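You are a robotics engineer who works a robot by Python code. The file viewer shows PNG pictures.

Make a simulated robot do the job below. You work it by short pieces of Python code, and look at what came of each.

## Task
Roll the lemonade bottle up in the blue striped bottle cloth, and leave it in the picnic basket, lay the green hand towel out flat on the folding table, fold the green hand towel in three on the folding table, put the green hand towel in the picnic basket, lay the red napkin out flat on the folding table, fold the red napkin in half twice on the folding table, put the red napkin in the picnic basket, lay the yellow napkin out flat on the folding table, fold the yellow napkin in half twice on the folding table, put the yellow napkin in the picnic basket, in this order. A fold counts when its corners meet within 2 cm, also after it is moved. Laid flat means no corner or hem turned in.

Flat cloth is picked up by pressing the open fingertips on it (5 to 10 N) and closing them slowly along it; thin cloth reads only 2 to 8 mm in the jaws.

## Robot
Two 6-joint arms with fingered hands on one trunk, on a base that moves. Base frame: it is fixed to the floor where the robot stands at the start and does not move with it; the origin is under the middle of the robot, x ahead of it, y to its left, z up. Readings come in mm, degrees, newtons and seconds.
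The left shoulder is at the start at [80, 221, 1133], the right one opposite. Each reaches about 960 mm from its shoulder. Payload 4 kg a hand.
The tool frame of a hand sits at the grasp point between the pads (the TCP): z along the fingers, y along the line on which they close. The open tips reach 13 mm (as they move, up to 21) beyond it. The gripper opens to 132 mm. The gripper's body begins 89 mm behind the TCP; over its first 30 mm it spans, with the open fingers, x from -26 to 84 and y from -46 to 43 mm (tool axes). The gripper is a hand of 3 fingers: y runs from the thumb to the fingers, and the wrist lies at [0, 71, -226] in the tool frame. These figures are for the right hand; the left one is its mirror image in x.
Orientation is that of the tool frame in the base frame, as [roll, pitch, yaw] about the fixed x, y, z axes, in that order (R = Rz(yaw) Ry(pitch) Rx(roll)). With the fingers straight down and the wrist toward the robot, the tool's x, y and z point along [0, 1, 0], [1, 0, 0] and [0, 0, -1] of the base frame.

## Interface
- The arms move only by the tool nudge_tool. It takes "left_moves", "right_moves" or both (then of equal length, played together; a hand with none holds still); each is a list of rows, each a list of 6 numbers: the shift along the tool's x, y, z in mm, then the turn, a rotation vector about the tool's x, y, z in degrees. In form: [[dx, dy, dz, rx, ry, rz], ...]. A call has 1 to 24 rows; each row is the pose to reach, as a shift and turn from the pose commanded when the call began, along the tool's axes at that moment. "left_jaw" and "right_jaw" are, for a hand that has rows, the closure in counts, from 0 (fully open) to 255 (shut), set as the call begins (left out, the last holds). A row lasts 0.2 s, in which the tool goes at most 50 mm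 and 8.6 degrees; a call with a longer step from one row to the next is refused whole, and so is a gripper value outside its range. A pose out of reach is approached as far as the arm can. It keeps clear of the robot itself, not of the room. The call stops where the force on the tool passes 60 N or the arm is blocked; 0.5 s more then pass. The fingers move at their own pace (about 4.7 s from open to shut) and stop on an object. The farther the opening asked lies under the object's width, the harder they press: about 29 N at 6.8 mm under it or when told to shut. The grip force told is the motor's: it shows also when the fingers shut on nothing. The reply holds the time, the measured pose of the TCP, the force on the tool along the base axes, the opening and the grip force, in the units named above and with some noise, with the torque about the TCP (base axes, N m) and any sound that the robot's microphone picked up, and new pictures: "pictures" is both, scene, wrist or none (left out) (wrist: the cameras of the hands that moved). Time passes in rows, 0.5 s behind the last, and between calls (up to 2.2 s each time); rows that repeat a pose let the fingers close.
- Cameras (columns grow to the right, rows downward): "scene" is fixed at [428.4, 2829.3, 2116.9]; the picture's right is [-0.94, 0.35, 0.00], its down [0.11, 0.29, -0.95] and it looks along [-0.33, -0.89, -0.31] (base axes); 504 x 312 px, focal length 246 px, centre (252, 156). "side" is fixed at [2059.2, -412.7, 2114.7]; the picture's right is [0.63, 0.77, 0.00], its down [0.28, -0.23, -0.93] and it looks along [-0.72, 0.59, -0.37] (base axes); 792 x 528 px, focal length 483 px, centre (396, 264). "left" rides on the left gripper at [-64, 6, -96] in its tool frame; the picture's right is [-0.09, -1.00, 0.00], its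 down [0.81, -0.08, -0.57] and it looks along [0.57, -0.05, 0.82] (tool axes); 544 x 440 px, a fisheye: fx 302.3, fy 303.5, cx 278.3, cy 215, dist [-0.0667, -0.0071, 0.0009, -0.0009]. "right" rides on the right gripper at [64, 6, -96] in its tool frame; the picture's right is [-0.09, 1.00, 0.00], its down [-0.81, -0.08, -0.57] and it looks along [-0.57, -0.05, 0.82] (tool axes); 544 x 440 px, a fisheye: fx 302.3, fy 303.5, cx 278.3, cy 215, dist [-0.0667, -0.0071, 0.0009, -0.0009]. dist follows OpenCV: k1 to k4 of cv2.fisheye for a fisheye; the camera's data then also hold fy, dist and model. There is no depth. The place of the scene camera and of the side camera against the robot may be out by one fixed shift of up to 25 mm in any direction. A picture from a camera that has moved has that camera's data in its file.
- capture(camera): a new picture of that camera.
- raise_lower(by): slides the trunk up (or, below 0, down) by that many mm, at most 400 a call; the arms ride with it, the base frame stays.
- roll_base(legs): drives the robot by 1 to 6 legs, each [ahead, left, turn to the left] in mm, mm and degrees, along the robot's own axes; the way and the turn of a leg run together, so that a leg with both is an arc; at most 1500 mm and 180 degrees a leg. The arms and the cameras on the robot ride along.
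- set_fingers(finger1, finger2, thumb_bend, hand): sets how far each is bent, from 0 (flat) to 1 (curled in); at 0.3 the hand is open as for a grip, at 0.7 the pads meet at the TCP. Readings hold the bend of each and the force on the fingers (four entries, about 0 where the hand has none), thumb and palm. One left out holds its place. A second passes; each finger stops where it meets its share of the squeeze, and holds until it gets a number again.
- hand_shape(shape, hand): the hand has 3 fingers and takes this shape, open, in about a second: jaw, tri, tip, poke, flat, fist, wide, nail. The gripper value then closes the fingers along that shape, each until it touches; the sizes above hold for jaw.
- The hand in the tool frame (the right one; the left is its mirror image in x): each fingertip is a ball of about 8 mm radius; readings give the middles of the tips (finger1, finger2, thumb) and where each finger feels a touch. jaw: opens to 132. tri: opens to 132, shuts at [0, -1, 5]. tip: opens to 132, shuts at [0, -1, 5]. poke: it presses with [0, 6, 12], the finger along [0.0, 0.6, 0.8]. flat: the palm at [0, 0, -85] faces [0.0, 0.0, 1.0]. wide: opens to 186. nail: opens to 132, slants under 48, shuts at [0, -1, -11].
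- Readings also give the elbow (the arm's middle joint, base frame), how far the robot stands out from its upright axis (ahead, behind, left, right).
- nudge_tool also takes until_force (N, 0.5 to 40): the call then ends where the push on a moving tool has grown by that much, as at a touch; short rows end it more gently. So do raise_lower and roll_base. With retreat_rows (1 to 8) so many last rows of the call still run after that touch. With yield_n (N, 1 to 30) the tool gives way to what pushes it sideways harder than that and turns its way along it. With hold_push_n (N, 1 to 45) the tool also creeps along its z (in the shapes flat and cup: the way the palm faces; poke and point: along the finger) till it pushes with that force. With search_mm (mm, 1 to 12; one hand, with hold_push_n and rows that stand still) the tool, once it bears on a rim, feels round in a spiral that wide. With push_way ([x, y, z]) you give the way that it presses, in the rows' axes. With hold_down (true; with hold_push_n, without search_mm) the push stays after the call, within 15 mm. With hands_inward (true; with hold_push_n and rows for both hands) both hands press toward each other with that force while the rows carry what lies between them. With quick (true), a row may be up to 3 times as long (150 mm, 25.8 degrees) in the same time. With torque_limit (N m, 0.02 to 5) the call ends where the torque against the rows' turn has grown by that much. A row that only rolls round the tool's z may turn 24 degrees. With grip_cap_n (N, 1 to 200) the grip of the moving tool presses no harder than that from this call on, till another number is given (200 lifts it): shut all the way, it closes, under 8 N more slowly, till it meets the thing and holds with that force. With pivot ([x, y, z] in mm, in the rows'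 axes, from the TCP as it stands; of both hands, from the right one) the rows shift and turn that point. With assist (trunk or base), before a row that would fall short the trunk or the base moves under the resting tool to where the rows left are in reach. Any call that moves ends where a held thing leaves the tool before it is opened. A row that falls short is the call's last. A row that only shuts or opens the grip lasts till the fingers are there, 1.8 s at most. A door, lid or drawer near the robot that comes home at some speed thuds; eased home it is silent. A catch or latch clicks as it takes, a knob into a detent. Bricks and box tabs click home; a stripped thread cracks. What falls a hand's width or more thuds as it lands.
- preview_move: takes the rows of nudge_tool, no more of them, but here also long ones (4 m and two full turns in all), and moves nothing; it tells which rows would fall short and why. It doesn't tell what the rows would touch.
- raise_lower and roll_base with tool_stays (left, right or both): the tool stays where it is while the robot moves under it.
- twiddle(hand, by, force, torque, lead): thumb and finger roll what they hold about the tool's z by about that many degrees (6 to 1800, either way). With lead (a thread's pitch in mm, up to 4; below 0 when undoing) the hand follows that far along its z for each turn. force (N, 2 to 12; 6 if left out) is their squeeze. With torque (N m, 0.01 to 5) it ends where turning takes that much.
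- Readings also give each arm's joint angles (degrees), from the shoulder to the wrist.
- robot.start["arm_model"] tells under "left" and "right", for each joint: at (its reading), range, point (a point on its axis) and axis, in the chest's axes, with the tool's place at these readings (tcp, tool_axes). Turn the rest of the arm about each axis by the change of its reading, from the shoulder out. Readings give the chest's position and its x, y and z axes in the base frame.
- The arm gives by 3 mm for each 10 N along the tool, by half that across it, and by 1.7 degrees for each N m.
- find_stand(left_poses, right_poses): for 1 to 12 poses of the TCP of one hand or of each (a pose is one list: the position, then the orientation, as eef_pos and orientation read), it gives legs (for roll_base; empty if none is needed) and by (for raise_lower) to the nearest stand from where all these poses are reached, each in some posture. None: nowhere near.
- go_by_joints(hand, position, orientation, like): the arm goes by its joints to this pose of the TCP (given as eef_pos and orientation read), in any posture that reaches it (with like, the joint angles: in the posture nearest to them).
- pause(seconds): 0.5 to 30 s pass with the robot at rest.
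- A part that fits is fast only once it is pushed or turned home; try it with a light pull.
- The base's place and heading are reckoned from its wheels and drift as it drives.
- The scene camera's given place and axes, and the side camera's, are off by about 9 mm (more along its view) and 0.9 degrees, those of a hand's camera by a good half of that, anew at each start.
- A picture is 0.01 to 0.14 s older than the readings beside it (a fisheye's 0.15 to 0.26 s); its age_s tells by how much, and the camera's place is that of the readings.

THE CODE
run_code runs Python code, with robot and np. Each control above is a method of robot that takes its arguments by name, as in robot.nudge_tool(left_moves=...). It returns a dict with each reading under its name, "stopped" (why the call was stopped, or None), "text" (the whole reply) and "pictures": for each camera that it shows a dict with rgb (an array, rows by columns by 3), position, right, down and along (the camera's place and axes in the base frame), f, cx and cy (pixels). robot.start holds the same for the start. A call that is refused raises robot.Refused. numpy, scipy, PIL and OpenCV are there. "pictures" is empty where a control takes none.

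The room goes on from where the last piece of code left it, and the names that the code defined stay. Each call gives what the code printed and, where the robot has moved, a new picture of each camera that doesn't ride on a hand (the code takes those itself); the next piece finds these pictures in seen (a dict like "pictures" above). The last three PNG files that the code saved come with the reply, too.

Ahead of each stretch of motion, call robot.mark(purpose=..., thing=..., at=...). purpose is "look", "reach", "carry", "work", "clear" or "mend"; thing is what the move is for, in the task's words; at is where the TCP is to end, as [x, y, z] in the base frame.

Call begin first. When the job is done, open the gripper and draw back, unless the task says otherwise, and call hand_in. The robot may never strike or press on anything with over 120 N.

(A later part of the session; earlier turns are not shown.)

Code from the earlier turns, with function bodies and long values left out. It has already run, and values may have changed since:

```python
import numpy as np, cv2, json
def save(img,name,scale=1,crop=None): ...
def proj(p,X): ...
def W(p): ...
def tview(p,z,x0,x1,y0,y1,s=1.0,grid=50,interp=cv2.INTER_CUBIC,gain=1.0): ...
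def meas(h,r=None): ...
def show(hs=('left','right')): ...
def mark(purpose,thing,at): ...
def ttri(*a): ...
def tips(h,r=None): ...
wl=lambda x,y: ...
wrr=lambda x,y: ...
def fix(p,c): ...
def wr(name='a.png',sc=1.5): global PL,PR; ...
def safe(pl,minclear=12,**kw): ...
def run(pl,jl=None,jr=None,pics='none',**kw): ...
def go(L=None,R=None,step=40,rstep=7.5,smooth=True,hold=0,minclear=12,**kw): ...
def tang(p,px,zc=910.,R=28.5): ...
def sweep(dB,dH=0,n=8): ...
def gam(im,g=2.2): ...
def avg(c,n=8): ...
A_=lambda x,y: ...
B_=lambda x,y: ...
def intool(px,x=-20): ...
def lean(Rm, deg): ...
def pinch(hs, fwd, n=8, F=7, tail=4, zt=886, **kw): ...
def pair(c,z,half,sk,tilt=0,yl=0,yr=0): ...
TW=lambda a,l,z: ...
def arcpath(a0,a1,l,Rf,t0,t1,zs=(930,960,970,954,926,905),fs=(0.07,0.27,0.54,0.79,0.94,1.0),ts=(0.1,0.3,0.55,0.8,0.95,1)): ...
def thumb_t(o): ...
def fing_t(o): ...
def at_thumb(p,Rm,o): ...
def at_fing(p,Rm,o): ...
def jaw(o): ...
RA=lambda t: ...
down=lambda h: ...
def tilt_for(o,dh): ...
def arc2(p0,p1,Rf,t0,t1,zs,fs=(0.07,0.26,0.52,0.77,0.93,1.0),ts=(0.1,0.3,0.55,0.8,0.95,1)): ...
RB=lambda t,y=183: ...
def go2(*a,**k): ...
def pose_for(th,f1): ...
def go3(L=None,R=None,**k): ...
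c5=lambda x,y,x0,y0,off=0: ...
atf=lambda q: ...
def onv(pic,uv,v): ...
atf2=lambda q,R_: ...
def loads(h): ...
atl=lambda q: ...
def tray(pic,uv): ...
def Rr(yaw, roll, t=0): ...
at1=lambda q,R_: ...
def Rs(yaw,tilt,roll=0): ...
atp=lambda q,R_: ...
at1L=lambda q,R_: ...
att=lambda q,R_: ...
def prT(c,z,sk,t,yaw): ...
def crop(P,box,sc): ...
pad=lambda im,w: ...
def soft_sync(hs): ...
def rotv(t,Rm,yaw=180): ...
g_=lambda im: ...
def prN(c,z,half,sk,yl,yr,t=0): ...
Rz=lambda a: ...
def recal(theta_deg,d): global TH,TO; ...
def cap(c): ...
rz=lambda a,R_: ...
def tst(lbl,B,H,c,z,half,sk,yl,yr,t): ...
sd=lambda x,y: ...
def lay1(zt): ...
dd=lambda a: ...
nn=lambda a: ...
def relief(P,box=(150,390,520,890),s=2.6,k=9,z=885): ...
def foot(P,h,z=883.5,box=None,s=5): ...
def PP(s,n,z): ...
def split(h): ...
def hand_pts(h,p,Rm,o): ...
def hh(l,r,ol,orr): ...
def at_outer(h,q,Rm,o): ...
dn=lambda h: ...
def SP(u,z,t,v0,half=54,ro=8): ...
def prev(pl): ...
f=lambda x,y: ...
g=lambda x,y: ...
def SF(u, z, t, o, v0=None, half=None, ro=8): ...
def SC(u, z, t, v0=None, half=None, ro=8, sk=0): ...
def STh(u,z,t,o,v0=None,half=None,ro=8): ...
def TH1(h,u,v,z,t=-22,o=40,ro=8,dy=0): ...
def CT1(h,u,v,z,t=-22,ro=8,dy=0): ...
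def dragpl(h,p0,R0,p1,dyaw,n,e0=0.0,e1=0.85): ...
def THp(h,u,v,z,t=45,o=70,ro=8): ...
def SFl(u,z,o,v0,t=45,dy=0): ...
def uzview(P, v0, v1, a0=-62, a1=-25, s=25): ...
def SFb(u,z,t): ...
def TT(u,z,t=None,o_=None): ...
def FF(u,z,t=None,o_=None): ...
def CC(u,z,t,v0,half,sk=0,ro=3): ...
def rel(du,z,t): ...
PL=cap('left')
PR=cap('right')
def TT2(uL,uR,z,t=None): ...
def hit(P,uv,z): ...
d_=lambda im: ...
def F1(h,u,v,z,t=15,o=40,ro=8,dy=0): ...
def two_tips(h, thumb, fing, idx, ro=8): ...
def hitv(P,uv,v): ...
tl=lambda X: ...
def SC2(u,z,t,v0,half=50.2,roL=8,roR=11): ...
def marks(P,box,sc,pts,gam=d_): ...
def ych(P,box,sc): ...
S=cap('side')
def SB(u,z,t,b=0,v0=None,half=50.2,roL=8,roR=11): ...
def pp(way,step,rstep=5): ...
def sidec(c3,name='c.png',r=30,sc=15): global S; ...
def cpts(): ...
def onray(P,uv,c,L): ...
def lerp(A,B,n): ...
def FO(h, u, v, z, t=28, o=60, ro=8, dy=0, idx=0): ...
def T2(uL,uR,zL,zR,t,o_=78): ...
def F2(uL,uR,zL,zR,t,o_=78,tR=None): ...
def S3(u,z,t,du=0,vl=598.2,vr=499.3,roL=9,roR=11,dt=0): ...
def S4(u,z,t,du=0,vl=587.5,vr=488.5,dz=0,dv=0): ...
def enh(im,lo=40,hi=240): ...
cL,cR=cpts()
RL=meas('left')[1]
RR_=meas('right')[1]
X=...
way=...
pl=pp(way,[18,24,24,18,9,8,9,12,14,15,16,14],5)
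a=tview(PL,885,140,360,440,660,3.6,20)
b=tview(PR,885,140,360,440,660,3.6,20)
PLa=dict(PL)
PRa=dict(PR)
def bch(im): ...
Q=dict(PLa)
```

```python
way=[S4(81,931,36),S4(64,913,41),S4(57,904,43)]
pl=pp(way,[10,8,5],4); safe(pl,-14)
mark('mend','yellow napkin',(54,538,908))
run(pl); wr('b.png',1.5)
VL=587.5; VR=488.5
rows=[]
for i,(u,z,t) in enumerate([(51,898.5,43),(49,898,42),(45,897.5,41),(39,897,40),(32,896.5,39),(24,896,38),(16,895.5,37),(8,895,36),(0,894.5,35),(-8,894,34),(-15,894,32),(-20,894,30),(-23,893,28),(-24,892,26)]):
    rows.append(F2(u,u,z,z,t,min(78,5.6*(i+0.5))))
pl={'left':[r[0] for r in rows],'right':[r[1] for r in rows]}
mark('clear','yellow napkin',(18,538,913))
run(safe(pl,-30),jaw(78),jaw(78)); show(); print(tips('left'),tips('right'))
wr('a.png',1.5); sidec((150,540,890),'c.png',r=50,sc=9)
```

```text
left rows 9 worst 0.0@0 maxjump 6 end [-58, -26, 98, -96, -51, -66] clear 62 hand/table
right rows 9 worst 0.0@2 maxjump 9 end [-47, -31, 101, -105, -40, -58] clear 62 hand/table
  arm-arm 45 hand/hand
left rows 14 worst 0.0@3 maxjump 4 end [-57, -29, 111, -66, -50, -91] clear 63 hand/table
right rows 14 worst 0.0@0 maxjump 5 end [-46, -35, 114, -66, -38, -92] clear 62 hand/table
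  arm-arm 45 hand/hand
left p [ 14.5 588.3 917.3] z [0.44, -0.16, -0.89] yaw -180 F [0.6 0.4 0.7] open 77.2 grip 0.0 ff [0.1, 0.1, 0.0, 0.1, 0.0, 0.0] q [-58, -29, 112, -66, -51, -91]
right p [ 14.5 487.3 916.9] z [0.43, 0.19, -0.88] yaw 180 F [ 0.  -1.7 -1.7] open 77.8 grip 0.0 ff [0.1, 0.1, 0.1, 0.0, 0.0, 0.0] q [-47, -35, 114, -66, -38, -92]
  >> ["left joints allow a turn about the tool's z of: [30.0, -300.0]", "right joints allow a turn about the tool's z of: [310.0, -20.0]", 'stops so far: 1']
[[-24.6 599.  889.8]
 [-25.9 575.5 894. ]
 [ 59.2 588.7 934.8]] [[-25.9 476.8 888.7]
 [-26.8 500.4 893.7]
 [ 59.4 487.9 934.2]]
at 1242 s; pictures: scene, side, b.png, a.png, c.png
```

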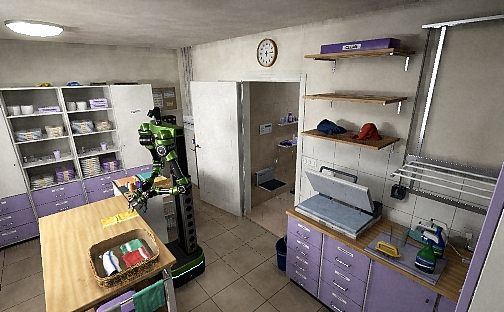

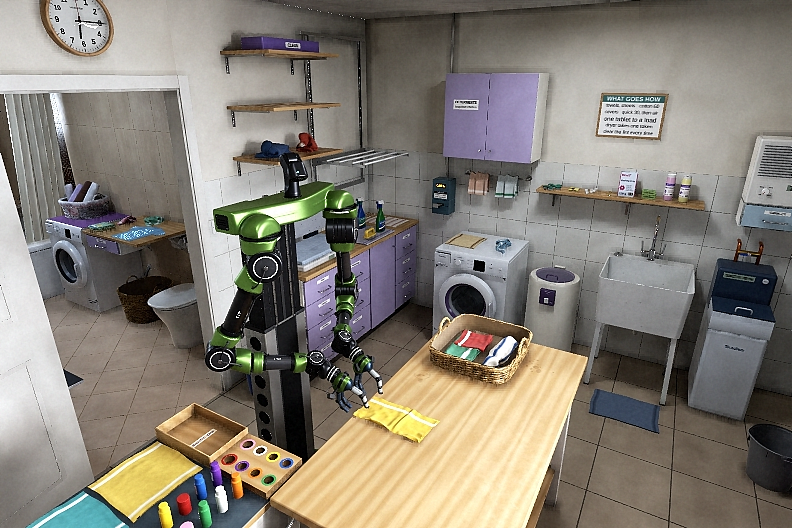

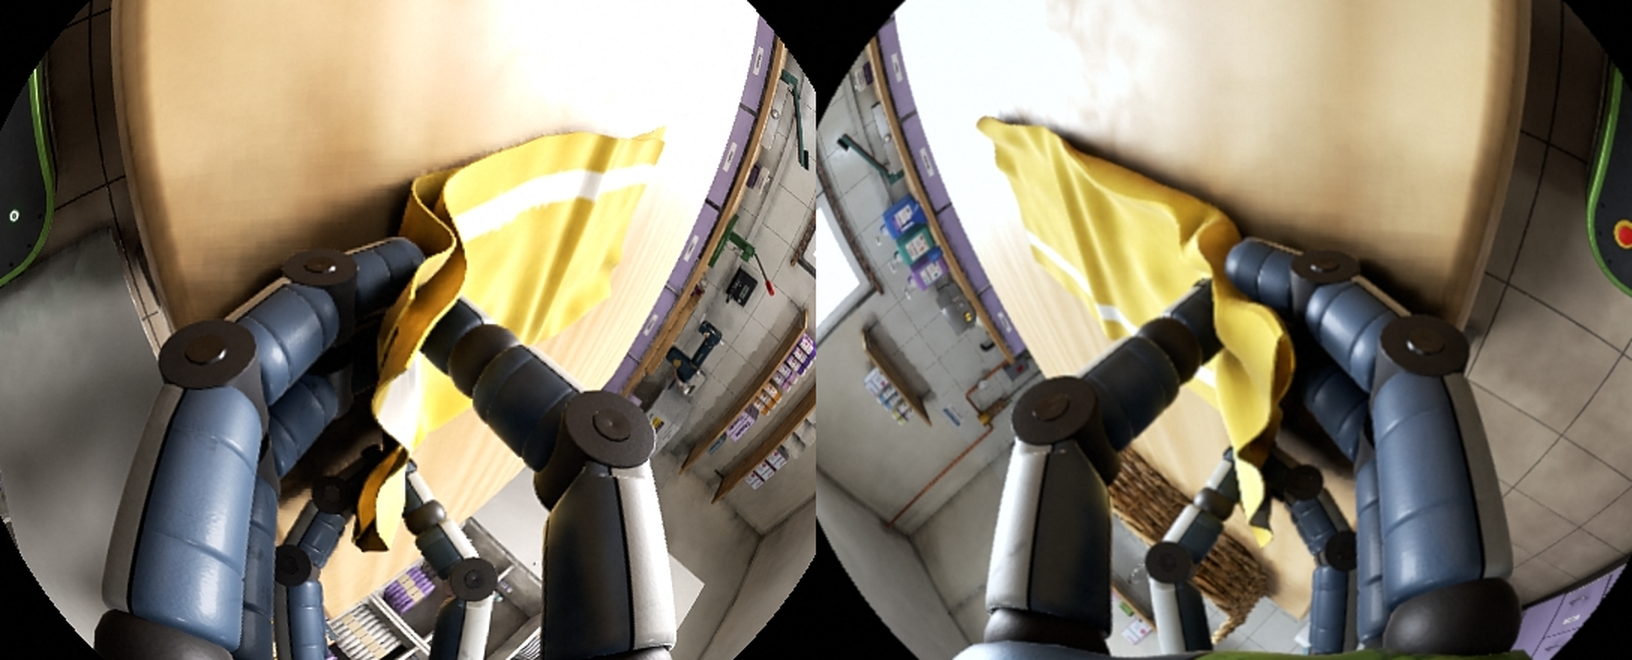

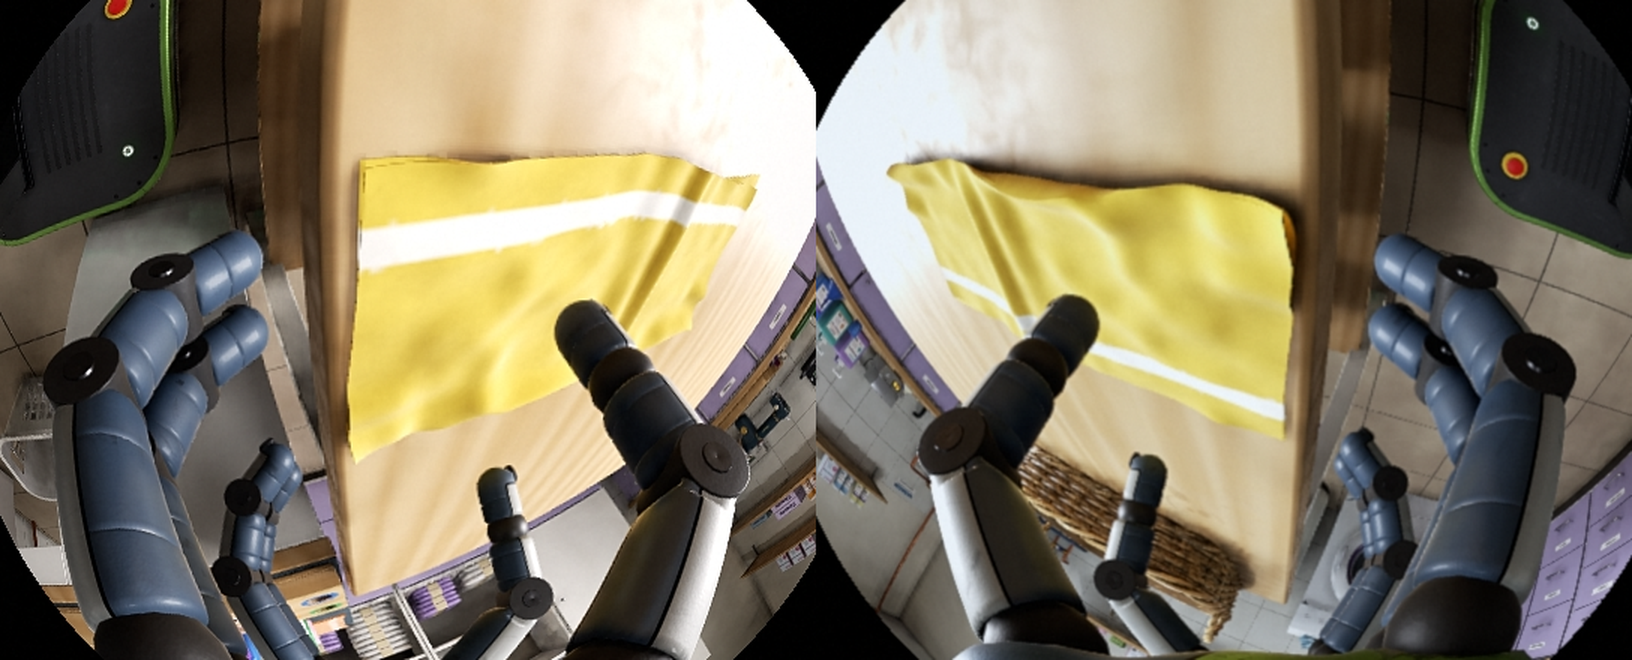

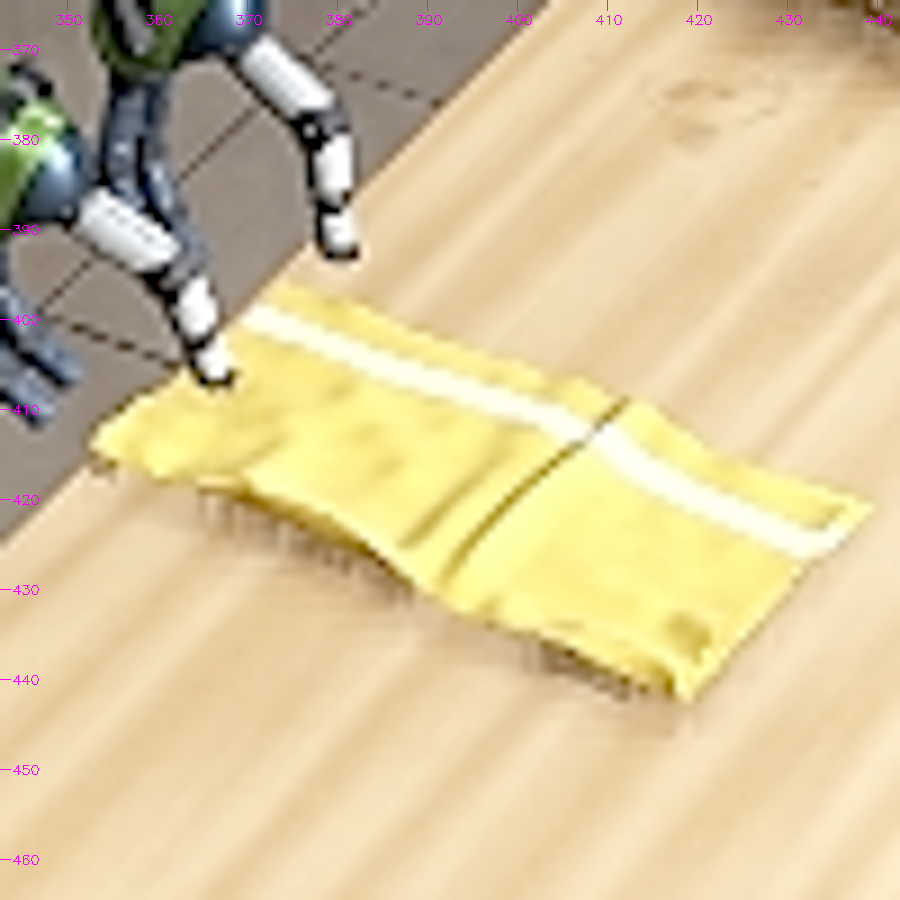

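```python
cH=ttri((PL,f(361,160)),(PR,g(1283,437))); cF=ttri((PL,f(356,460)),(PR,g(1283,208))); print(cH,cF, hit(PL,f(361,160),885))
uL=cH[0][0]+61.5; uR=cF[0][0]+59; print(uL,uR)
VL=float(np.clip((cH[0][1]+cF[0][1])/2+50.5,580,596)); VR=VL-99; print(VL,VR)
t0=21
way=[T2(uL-4,uR-4,915,915,24),T2(uL,uR,898,897,t0+1),T2(uL,uR,891,890.5,t0+1),T2(uL,uR,888.4,888,t0+1)]
pl=pp(way,[10,7,3.5,1.5],3); safe(pl,-30)
for h in pl: print([np.round(p+R@[0,47,5])[[0,2]].tolist() for p,R in pl[h]])
```

```text
(array([ 13.4, 615.5, 880.3]), array([1., 1.])) (array([  9.7, 468.5, 890.6]), array([0.2, 0.2])) [ 10.6 618.  885. ]
74.9239816254619 68.66606435434454
592.534601367482 493.53460136748197
left rows 9 worst 0.0@5 maxjump 3 end [-50, -26, 104, -62, -42, -94] clear 50 hand/table
right rows 9 worst 0.0@6 maxjump 2 end [-42, -30, 106, -62, -33, -95] clear 50 hand/table
  arm-arm 44 hand/hand
[[-20.0, 884.0], [-16.0, 878.0], [-14.0, 871.0], [-13.0, 866.0], [-12.0, 861.0], [-12.0, 858.0], [-12.0, 855.0], [-12.0, 853.0], [-12.0, 852.0]]
[[-23.0, 884.0], [-22.0, 878.0], [-20.0, 871.0], [-19.0, 865.0], [-19.0, 860.0], [-19.0, 857.0], [-19.0, 854.0], [-19.0, 853.0], [-19.0, 852.0]]
at 1242 s; pictures: none, as the robot has not moved
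```

```python
uL,uR=72,69.5
way=[T2(uL-4,uR-4,915,915,22.5),T2(uL,uR,898,897,20),T2(uL,uR,891,890.5,20),T2(uL,uR,888.3,888,20),T2(uL,uR,888.3,888,20)]
pl=pp(way,[10,7,3.5,1.5,1],3); safe(pl,-30)
mark('reach','yellow napkin',(25,543,872))
run(pl); show(); print(tips('left')[2],tips('right')[2])
way=[T2(68,66.5,888.1,887.9,23),T2(64,63,888.1,887.9,26.5),T2(60.5,60,888.1,887.9,30),T2(57,57,888.2,887.9,34),T2(53,53,888.2,887.9,39),T2(49,49,888.3,887.9,44),T2(44,44,888.4,887.9,49)]
pl=pp(way,4,2.5); safe(pl,-30)
mark('work','yellow napkin',(-18,543,851))
run(pl); show(); wr('a.png',1.5)
```

```text
left rows 8 worst 0.0@4 maxjump 4 end [-49, -26, 105, -58, -43, -98] clear 53 hand/table
right rows 8 worst 0.0@4 maxjump 4 end [-41, -30, 107, -56, -33, -101] clear 52 hand/table
  arm-arm 44 hand/hand
left p [ 25.1 593.1 876.7] z [0.34, -0.15, -0.93] yaw -180 F [-0.   0.7  2.8] open 79.6 grip 0.1 ff [0.0, 0.0, 0.0, 0.0, 0.1, 0.0] q [-50, -26, 105, -59, -44, -97]
right p [ 23.2 493.  876.7] z [0.34, 0.19, -0.92] yaw 180 F [-0.6 -1.3  3.6] open 79.4 grip 0.1 ff [0.0, 0.0, 0.0, 0.1, 0.1, 0.0] q [-42, -30, 108, -57, -34, -100]
  >> ["left joints allow a turn about the tool's z of: [20.0, -310.0]", "right joints allow a turn about the tool's z of: [320.0, -10.0]", 'stops so far: 1']
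[ 72.8 592.7 889.4] [ 70.8 493.3 890.6]
left rows 12 worst 0.0@1 maxjump 6 end [-74, -24, 83, -101, -70, -51] clear 37 hand/table
right rows 12 worst 0.0@0 maxjump 8 end [-68, -28, 85, -107, -65, -45] clear 36 hand/table
  arm-arm 44 hand/hand
left p [  9.7 593.6 855.3] z [0.75, -0.16, -0.65] yaw 180 F [2.4 0.3 4.9] open 78.2 grip 0.1 ff [0.0, 0.0, 0.0, 0.1, 0.0, 0.0] q [-75, -24, 83, -101, -71, -51]
right p [  9.3 493.4 855.7] z [0.74, 0.19, -0.64] yaw 180 F [ 2.1 -1.2  3.1] open 78.4 grip 0.0 ff [0.1, 0.0, 0.0, 0.1, 0.0, 0.0] q [-70, -28, 85, -107, -66, -46]
  >> ["left joints allow a turn about the tool's z of: [60.0, -270.0]", "right joints allow a turn about the tool's z of: [290.0, -40.0]", 'stops so far: 1']
at 1248 s; pictures: scene, side, a.png
```

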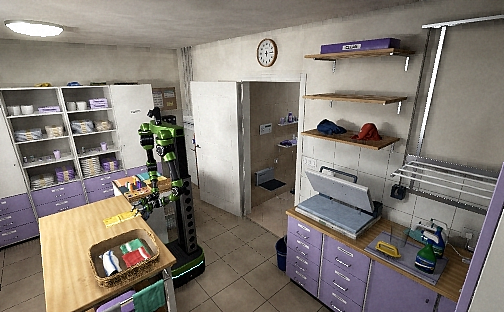

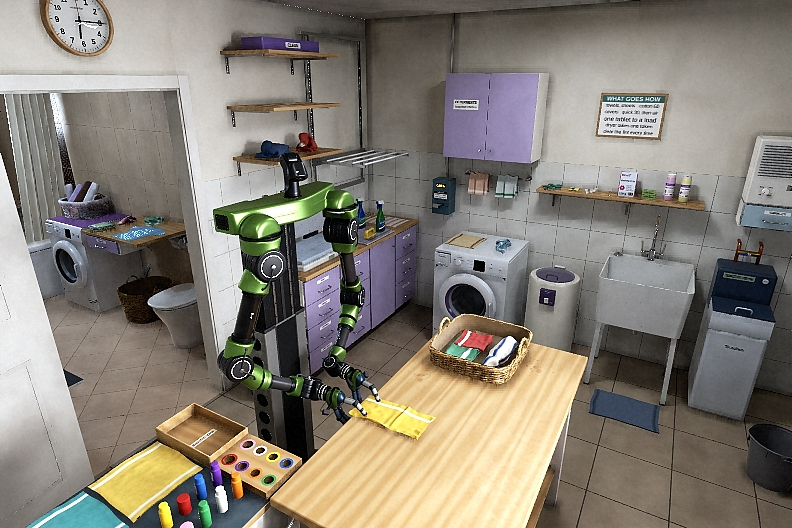

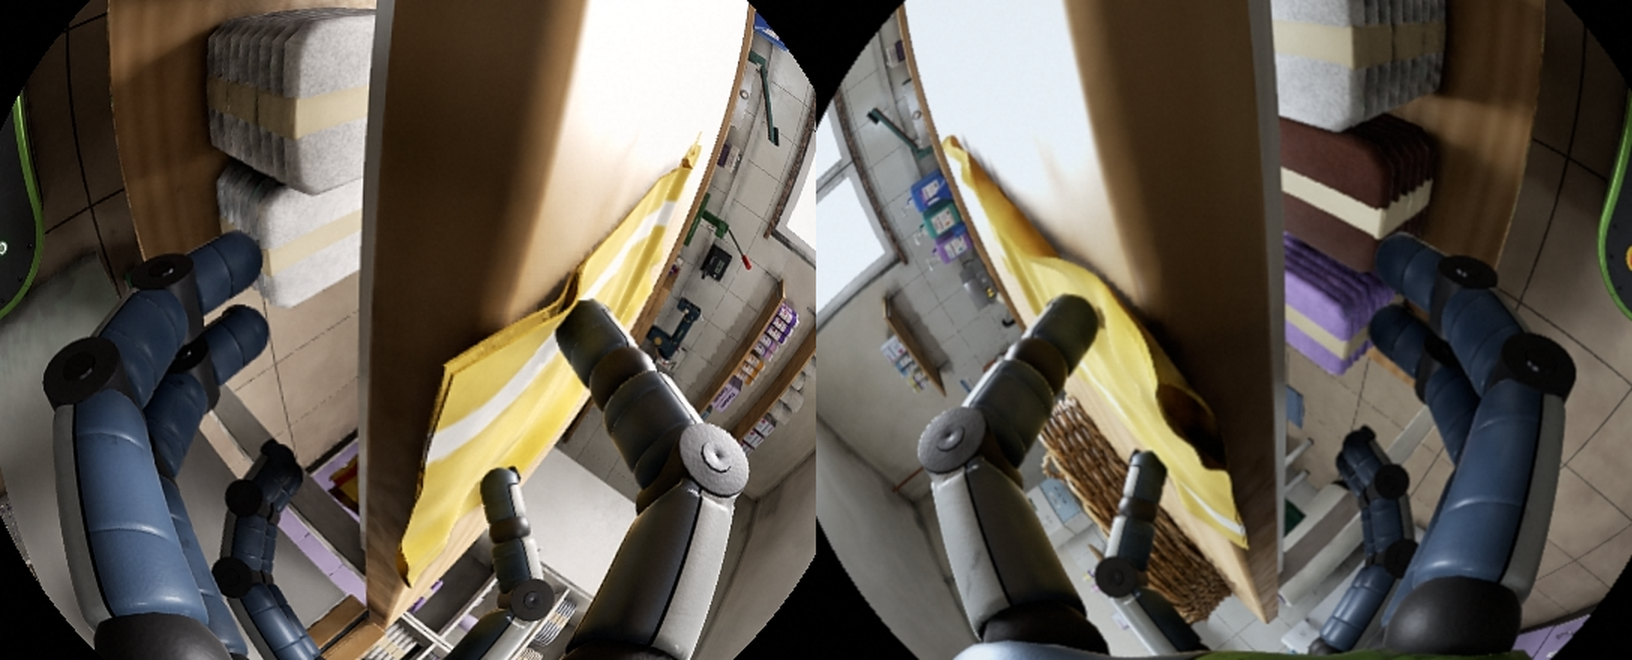

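```python
way=[T2(37,37,888.5,888,53),T2(29,29,888.6,888.1,56),T2(20,20,888.7,888.2,58),T2(13,13,888.7,888.2,58),T2(10,10,888.7,888.2,58)]
pl=pp(way,4.5,2.5); safe(pl,-30)
run(pl); show(); wr('a.png',1.5)
```

```text
left rows 7 worst 0.0@2 maxjump 4 end [-89, -20, 72, -101, -89, -46] clear 40 hand/table
right rows 7 worst 0.0@2 maxjump 4 end [-88, -25, 74, -103, -88, -42] clear 39 hand/table
  arm-arm 44 hand/hand
left p [-18.1 593.6 850.9] z [0.84, -0.16, -0.53] yaw -180 F [ 2.1 -0.6  2.9] open 77.8 grip 0.0 ff [0.0, 0.0, 0.0, 0.0, 0.0, 0.0] q [-89, -20, 72, -101, -89, -46]
right p [-18.2 492.9 850.6] z [0.83, 0.2, -0.52] yaw -180 F [ 2.5 -1.5  2.6] open 78.0 grip 0.1 ff [0.0, 0.0, 0.1, 0.0, 0.0, 0.1] q [-89, -25, 74, -103, -88, -42]
  >> ["left joints allow a turn about the tool's z of: [100.0, -250.0]", "right joints allow a turn about the tool's z of: [250.0, -60.0]", 'stops so far: 1']
at 1251 s; pictures: scene, side, a.png
```

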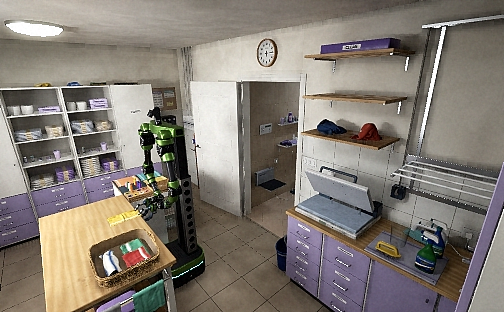

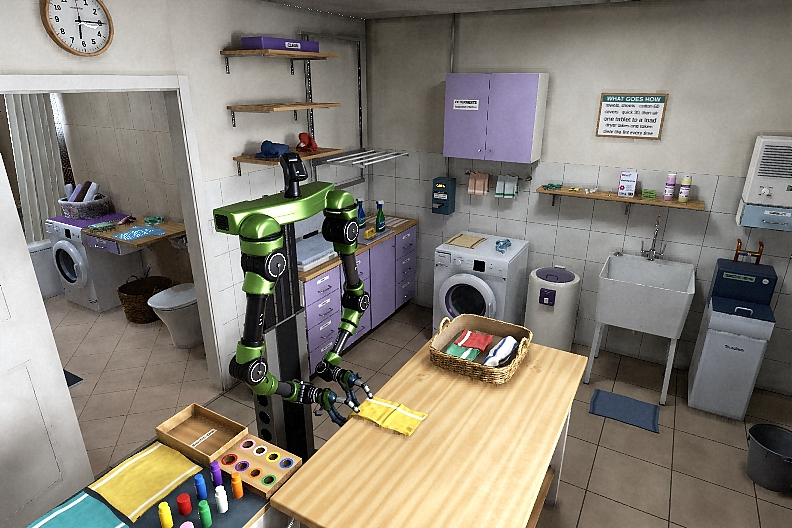

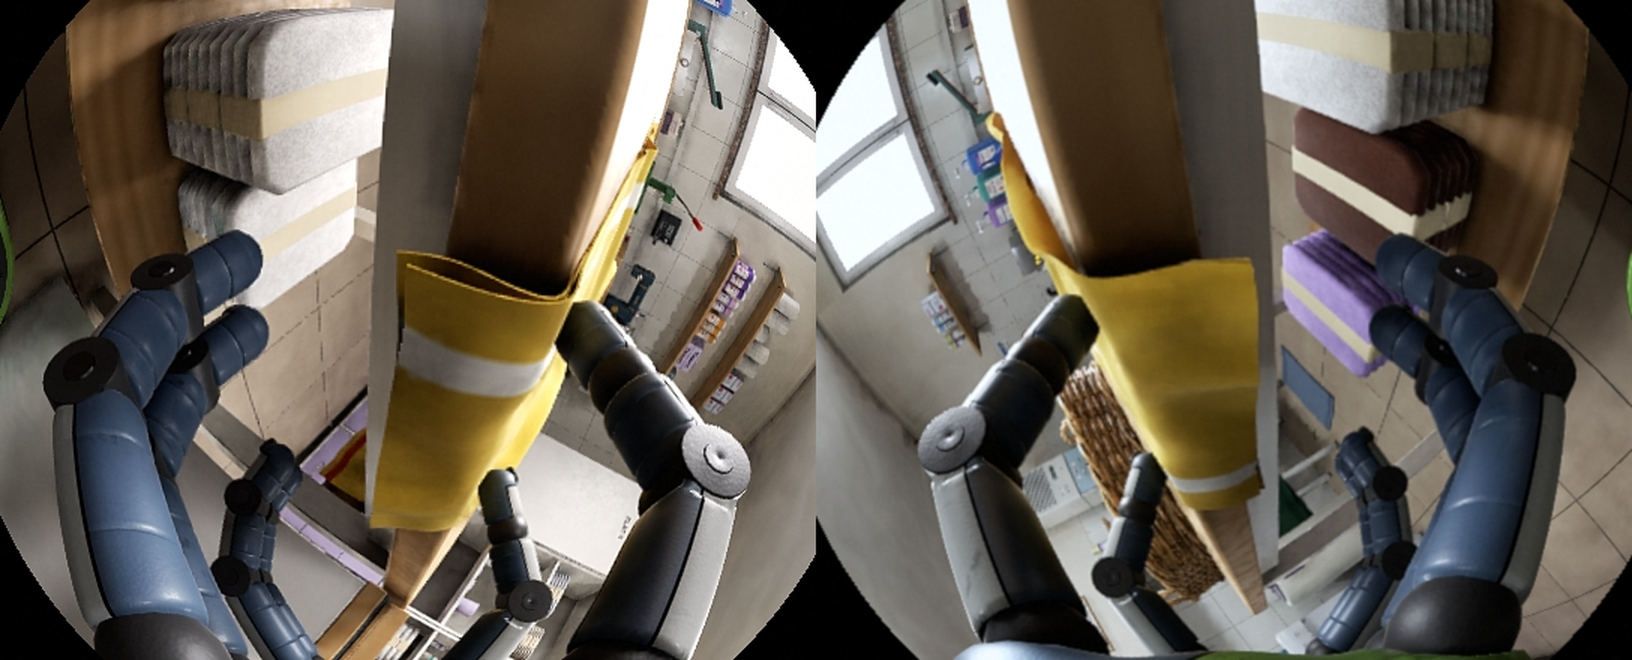

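```python
print(ttri((PL,f(398,252)),(PR,g(1259,495))),ttri((PL,f(371,527)),(PR,g(1252,258))))
A=[F2(-33,-33,817,817,58),F2(-15,-15,818.5,818.5,58),F2(5,5,821,821,58)]
mark('reach','yellow napkin',(-33,543,886))
pl=pp(A,[6,10,10]); run(safe(pl,-30))
rows=[F2(u,u,z,z-0.7,t,o_) for u,z,t,o_ in[(6,828,58,74),(6,834,58,69),(5,838,58,63),(-3,839,58,58),(-11.5,840.5,58,52),(-13.5,847,58,47),(-16.5,854,58,46),(-20,861,58,46),(-24,868,58,46),(-28,874,58,46),(-33,879,58,46)]]
pl={'left':[r[0] for r in rows],'right':[r[1] for r in rows]}
try: run(safe(pl,-30),jl=jaw(46),jr=jaw(46))
except RuntimeError as e: print(e)
print(tips('left'),tips('right'))
wr('a.png',1.5)
```

```text
(array([-23. , 615.4, 849.2]), array([1.4, 1.4])) (array([-30.8, 465. , 850.9]), array([0.4, 0.4]))
left rows 6 worst 0.0@5 maxjump 4 end [-73, -21, 75, -111, -76, -45] clear 30 hand/table
right rows 6 worst 0.0@3 maxjump 5 end [-67, -25, 77, -117, -71, -39] clear 29 hand/table
  arm-arm 45 hand/hand
left rows 11 worst 0.0@3 maxjump 4 end [-90, -26, 88, -100, -88, -56] clear 33 hand/table
right rows 11 worst 0.0@9 maxjump 5 end [-90, -31, 90, -102, -87, -52] clear 32 hand/table
  arm-arm 45 hand/hand
[[-32.3 603.9 877.4]
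 [-34.9 580.3 878.8]
 [ -0.4 592.8 931.5]] [[-31.1 480.5 876.5]
 [-34.3 504.1 880.1]
 [ -0.7 492.8 931.1]]
at 1256 s; pictures: scene, side, a.png
```

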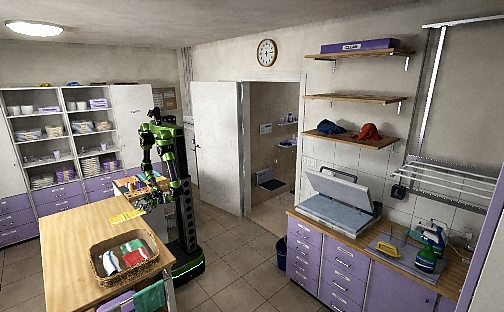

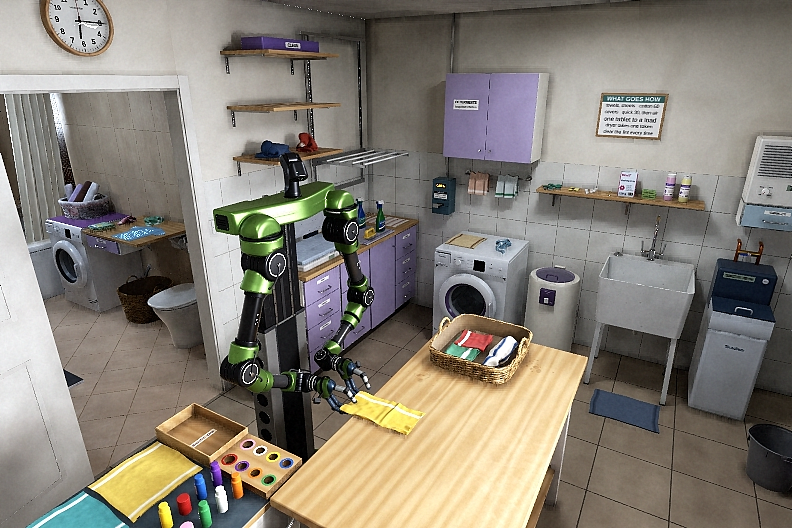

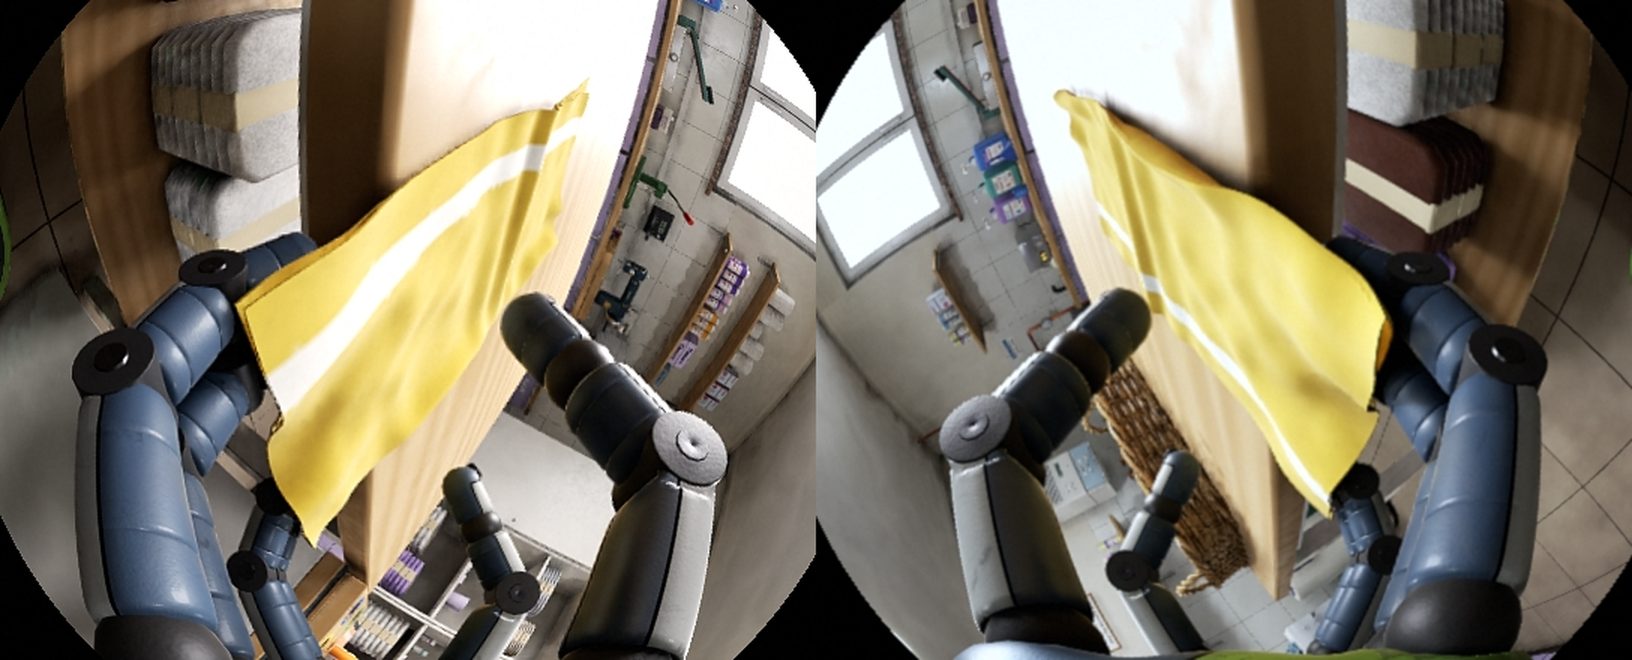

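```python
print(ttri((PL,f(236,303)),(PR,g(1329,516))),ttri((PL,f(315,547)),(PR,g(1384,315))))
n=8; rows=[]
for i in range(n+4):
    s=min(1,(i+1)/n); rows.append(F2(-33-1*s,-33-2*s,879+1*s,878.5+1*s,58-2*s,max(-5,46-5.7*(i+1)+2)))
pl={'left':[r[0] for r in rows],'right':[r[1] for r in rows]}
try: run(safe(pl,-30),jl=255,jr=255)
except RuntimeError as e: print(e)
show(); print(cpts())
wr('a.png',1.5)
save(np.hstack([crop(PL,(225,150,325,380),4),crop(PR,(245,150,345,380),4)]),'b.png')
```

```text
(array([-56.6, 610.8, 886.3]), array([1.5, 1.5])) (array([-59.7, 467.5, 894. ]), array([0.3, 0.3]))
left rows 12 worst 0.0@4 maxjump 1 end [-95, -25, 84, -96, -91, -54] clear 93 hand/table
right rows 12 worst 0.0@9 maxjump 1 end [-97, -30, 87, -96, -92, -51] clear 93 hand/table
  arm-arm 45 hand/hand
left p [-35.5 593.3 887.1] z [0.82, -0.15, -0.55] yaw 180 F [ 1.5 -1.   1.8] open 0.0 grip 13.8 ff [0.0, 0.0, 0.0, 0.0, 0.0, 0.1] q [-95, -25, 84, -96, -92, -55]
right p [-36.6 493.  886.2] z [0.81, 0.2, -0.55] yaw -180 F [ 0.5  0.1 -1.6] open 0.0 grip 14.0 ff [0.1, 0.0, 0.1, 0.0, 0.0, 0.0] q [-97, -30, 87, -96, -92, -51]
  >> ["left joints allow a turn about the tool's z of: [90.0, -250.0]", "right joints allow a turn about the tool's z of: [250.0, -80.0]", 'stops so far: 1']
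[array([-31.4, 592.5, 884.3]), array([-32.5, 494. , 883.4])]
at 1259 s; pictures: scene, side, a.png, b.png
```

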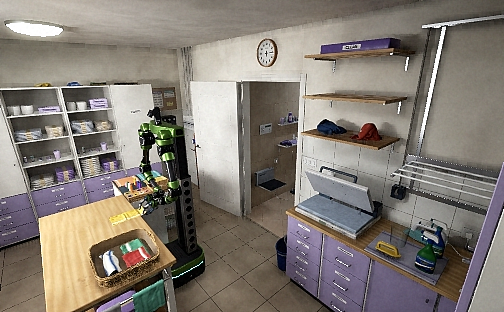

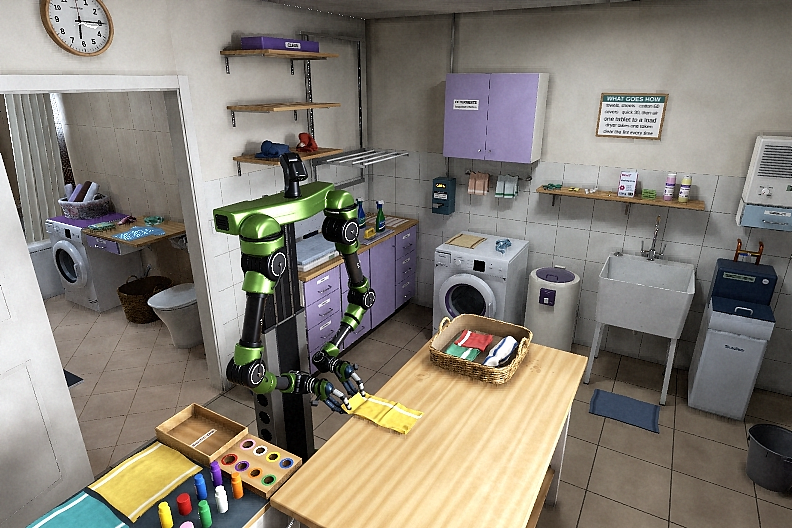

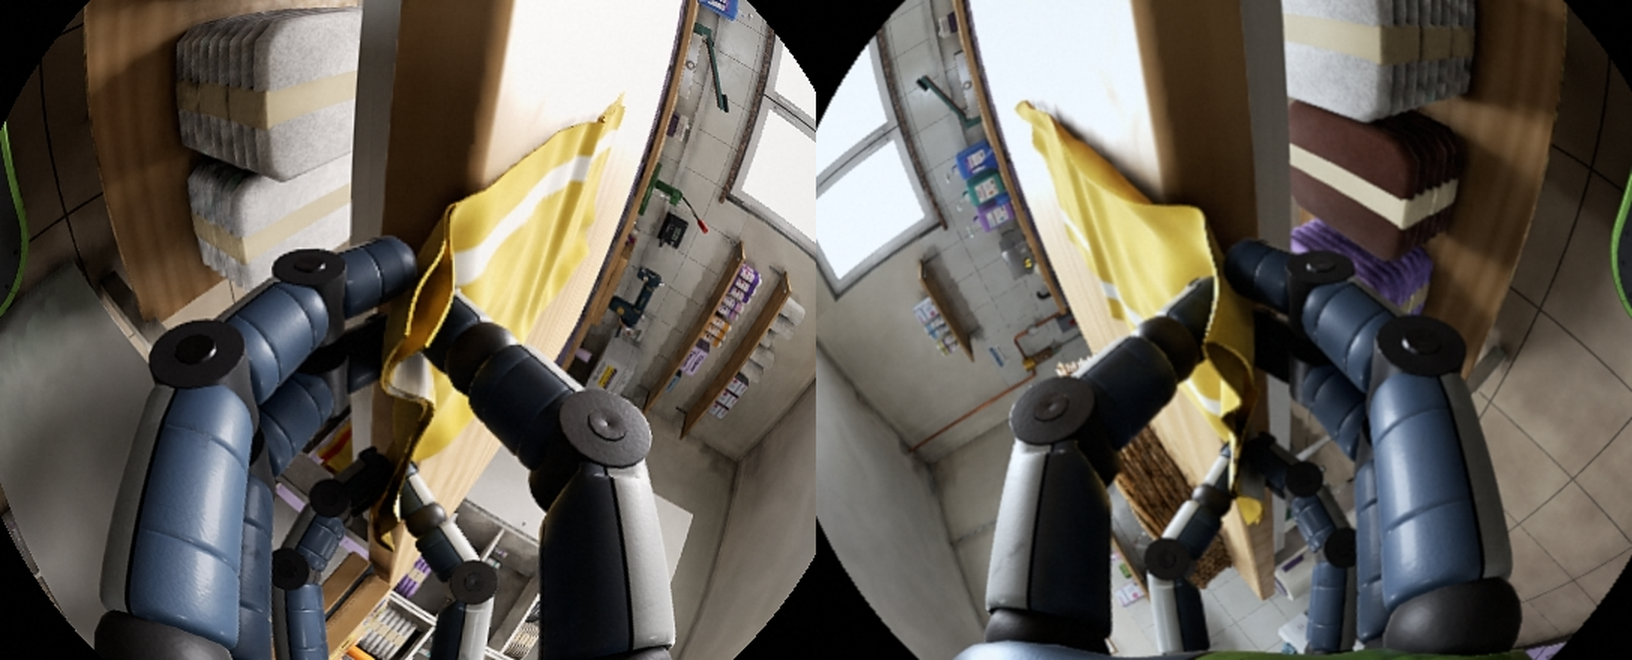

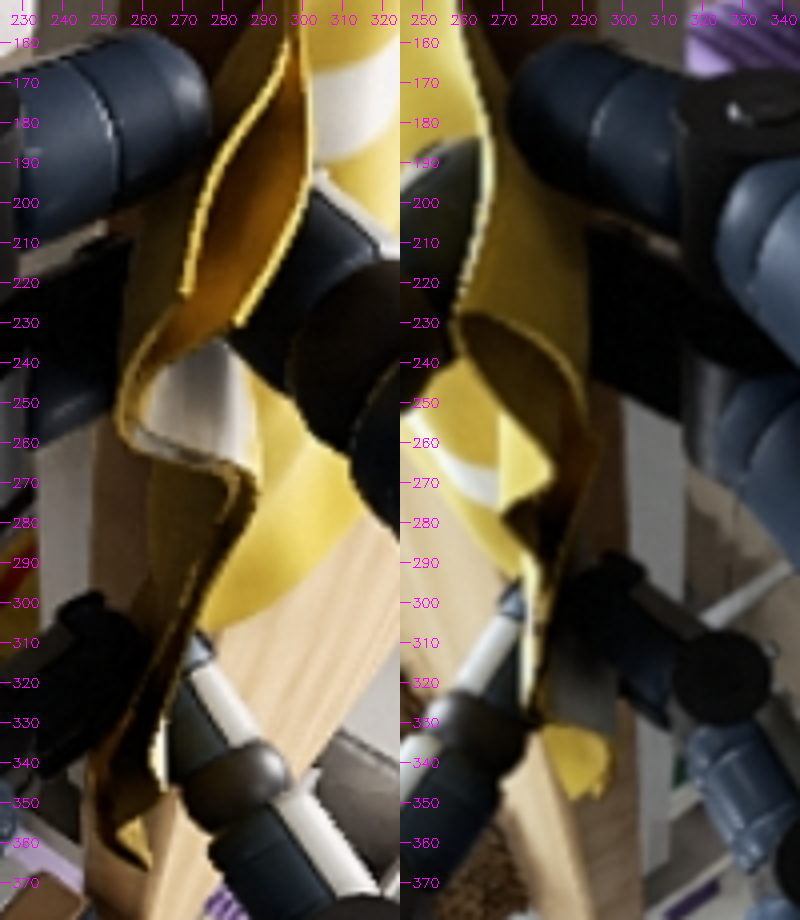

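```python
print(ttri((PL,(270,223)),(PR,(293,349))),ttri((PL,(284,231)),(PR,(287,349))),ttri((PL,(262,366)),(PR,(259,233))))
def S5(u,z,t,du=0,dv=0,dz=0): return S4(u,z,t,du,592.5,493.7,dz,dv)
way=[S5(-22,925,47,-1),S5(2,1000,31),S5(40,1080,14),S5(66,1145,3),S5(76,1182,-2)]
pl=pp(way,[14,24,24,20,14],5); safe(pl,-30)
mark('work','yellow napkin',(76,543,1187))
run(pl); wr('b.png',1.5); sidec((80,540,1050),'c.png',r=50,sc=9)
```

```text
(array([-54.3, 608.5, 897.2]), array([0.3, 0.3])) (array([-52.4, 606.1, 901. ]), array([0., 0.])) (array([-54.4, 477.2, 903.9]), array([0.4, 0.4]))
left rows 17 worst 0.0@14 maxjump 12 end [-30, 7, 140, -13, -109, -155] clear 98 hand/table
right rows 17 worst 0.0@2 maxjump 16 end [-23, 4, 143, -6, -108, -157] clear 98 hand/table
  arm-arm 44 hand/hand
at 1265 s; pictures: scene, side, b.png, c.png
```

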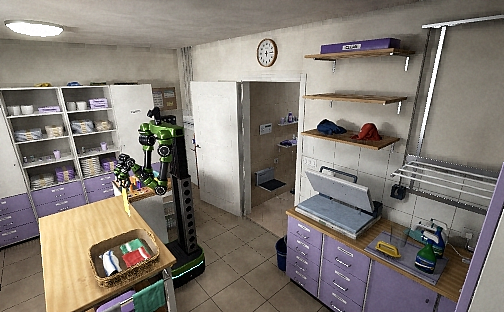

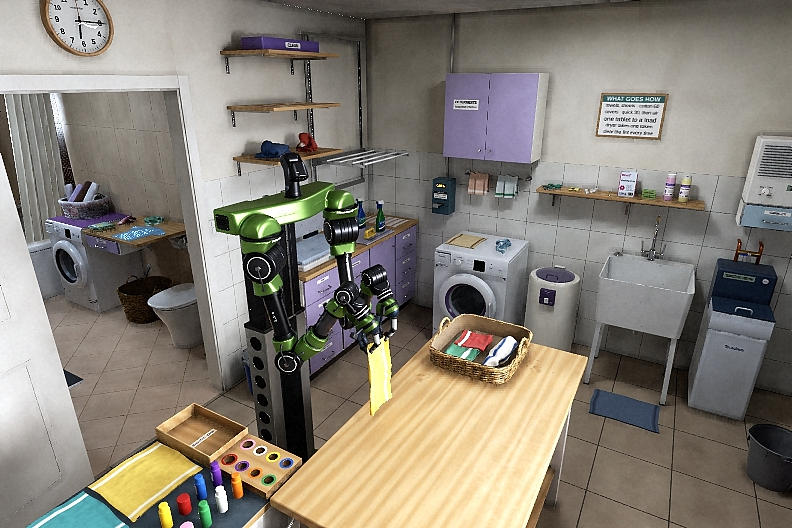

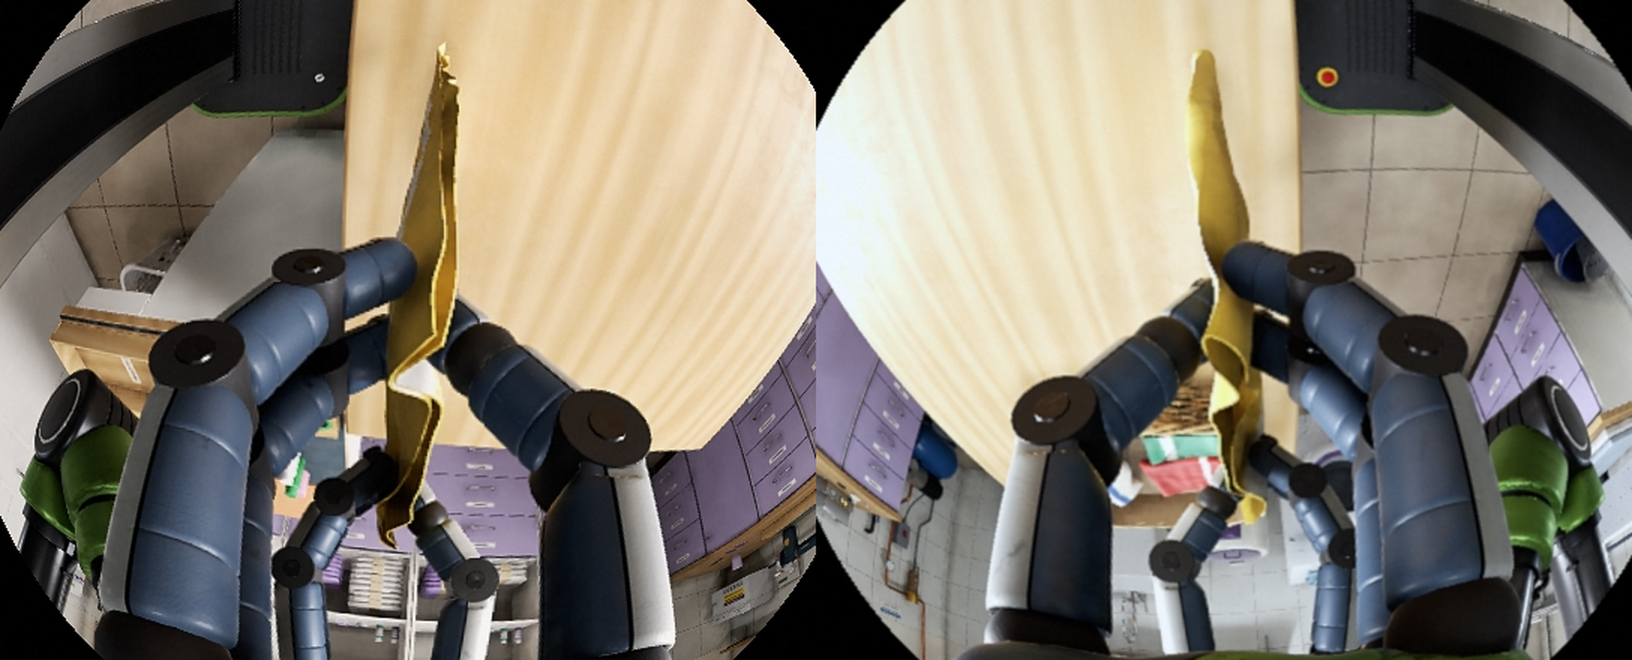

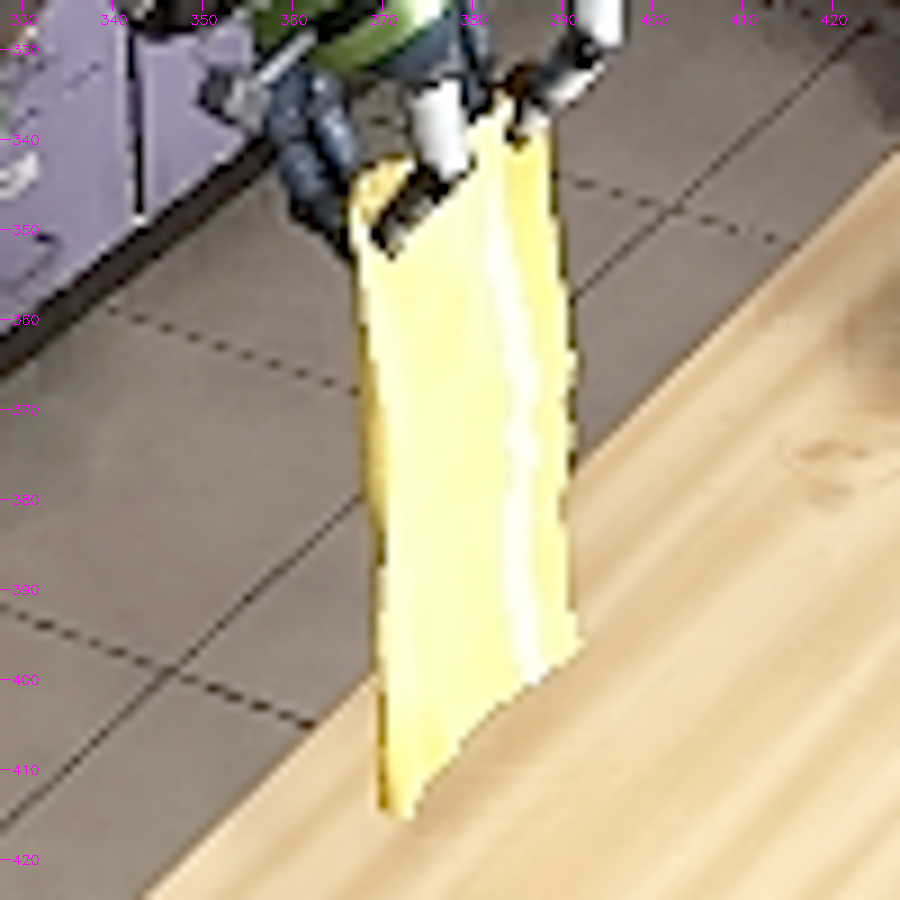

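```python
print('fold',ttri((PR,g(1203,50)),(S,(371.5,415.5))),'hem',ttri((PL,f(442,44)),(S,(392.3,396))))
way=[S5(77,1168,-2),S5(85,1154,-3),S5(107,1139,-6),S5(138,1113,-10),S5(172,1079,-12),S5(202,1049,-10),S5(218,1026,-4)]
pl=pp(way,[7,8,12,14,14,14,10],4); safe(pl,-14)
mark('work','yellow napkin',(218,543,1031))
run(pl)
wr('a.png',1.5); sidec((150,540,950),'c.png',r=40,sc=11)
a=tview(PL,885,40,260,440,660,3.6,20); b=tview(PR,885,40,260,440,660,3.6,20)
save(np.hstack([g_(a),g_(b)]),'b.png')
```

```text
fold (array([ 85.8, 479.5, 905.3]), array([1.3, 1.3])) hem (array([ 85.4, 625.4, 902.7]), array([6.5, 6.5]))
left rows 19 worst 0.0@9 maxjump 3 end [-20, 11, 103, -5, -77, -157] clear 214 hand/table
right rows 19 worst 0.0@3 maxjump 3 end [-15, 9, 105, -1, -77, -161] clear 214 hand/table
  arm-arm 44 hand/hand
at 1269 s; pictures: scene, side, a.png, c.png, b.png
```

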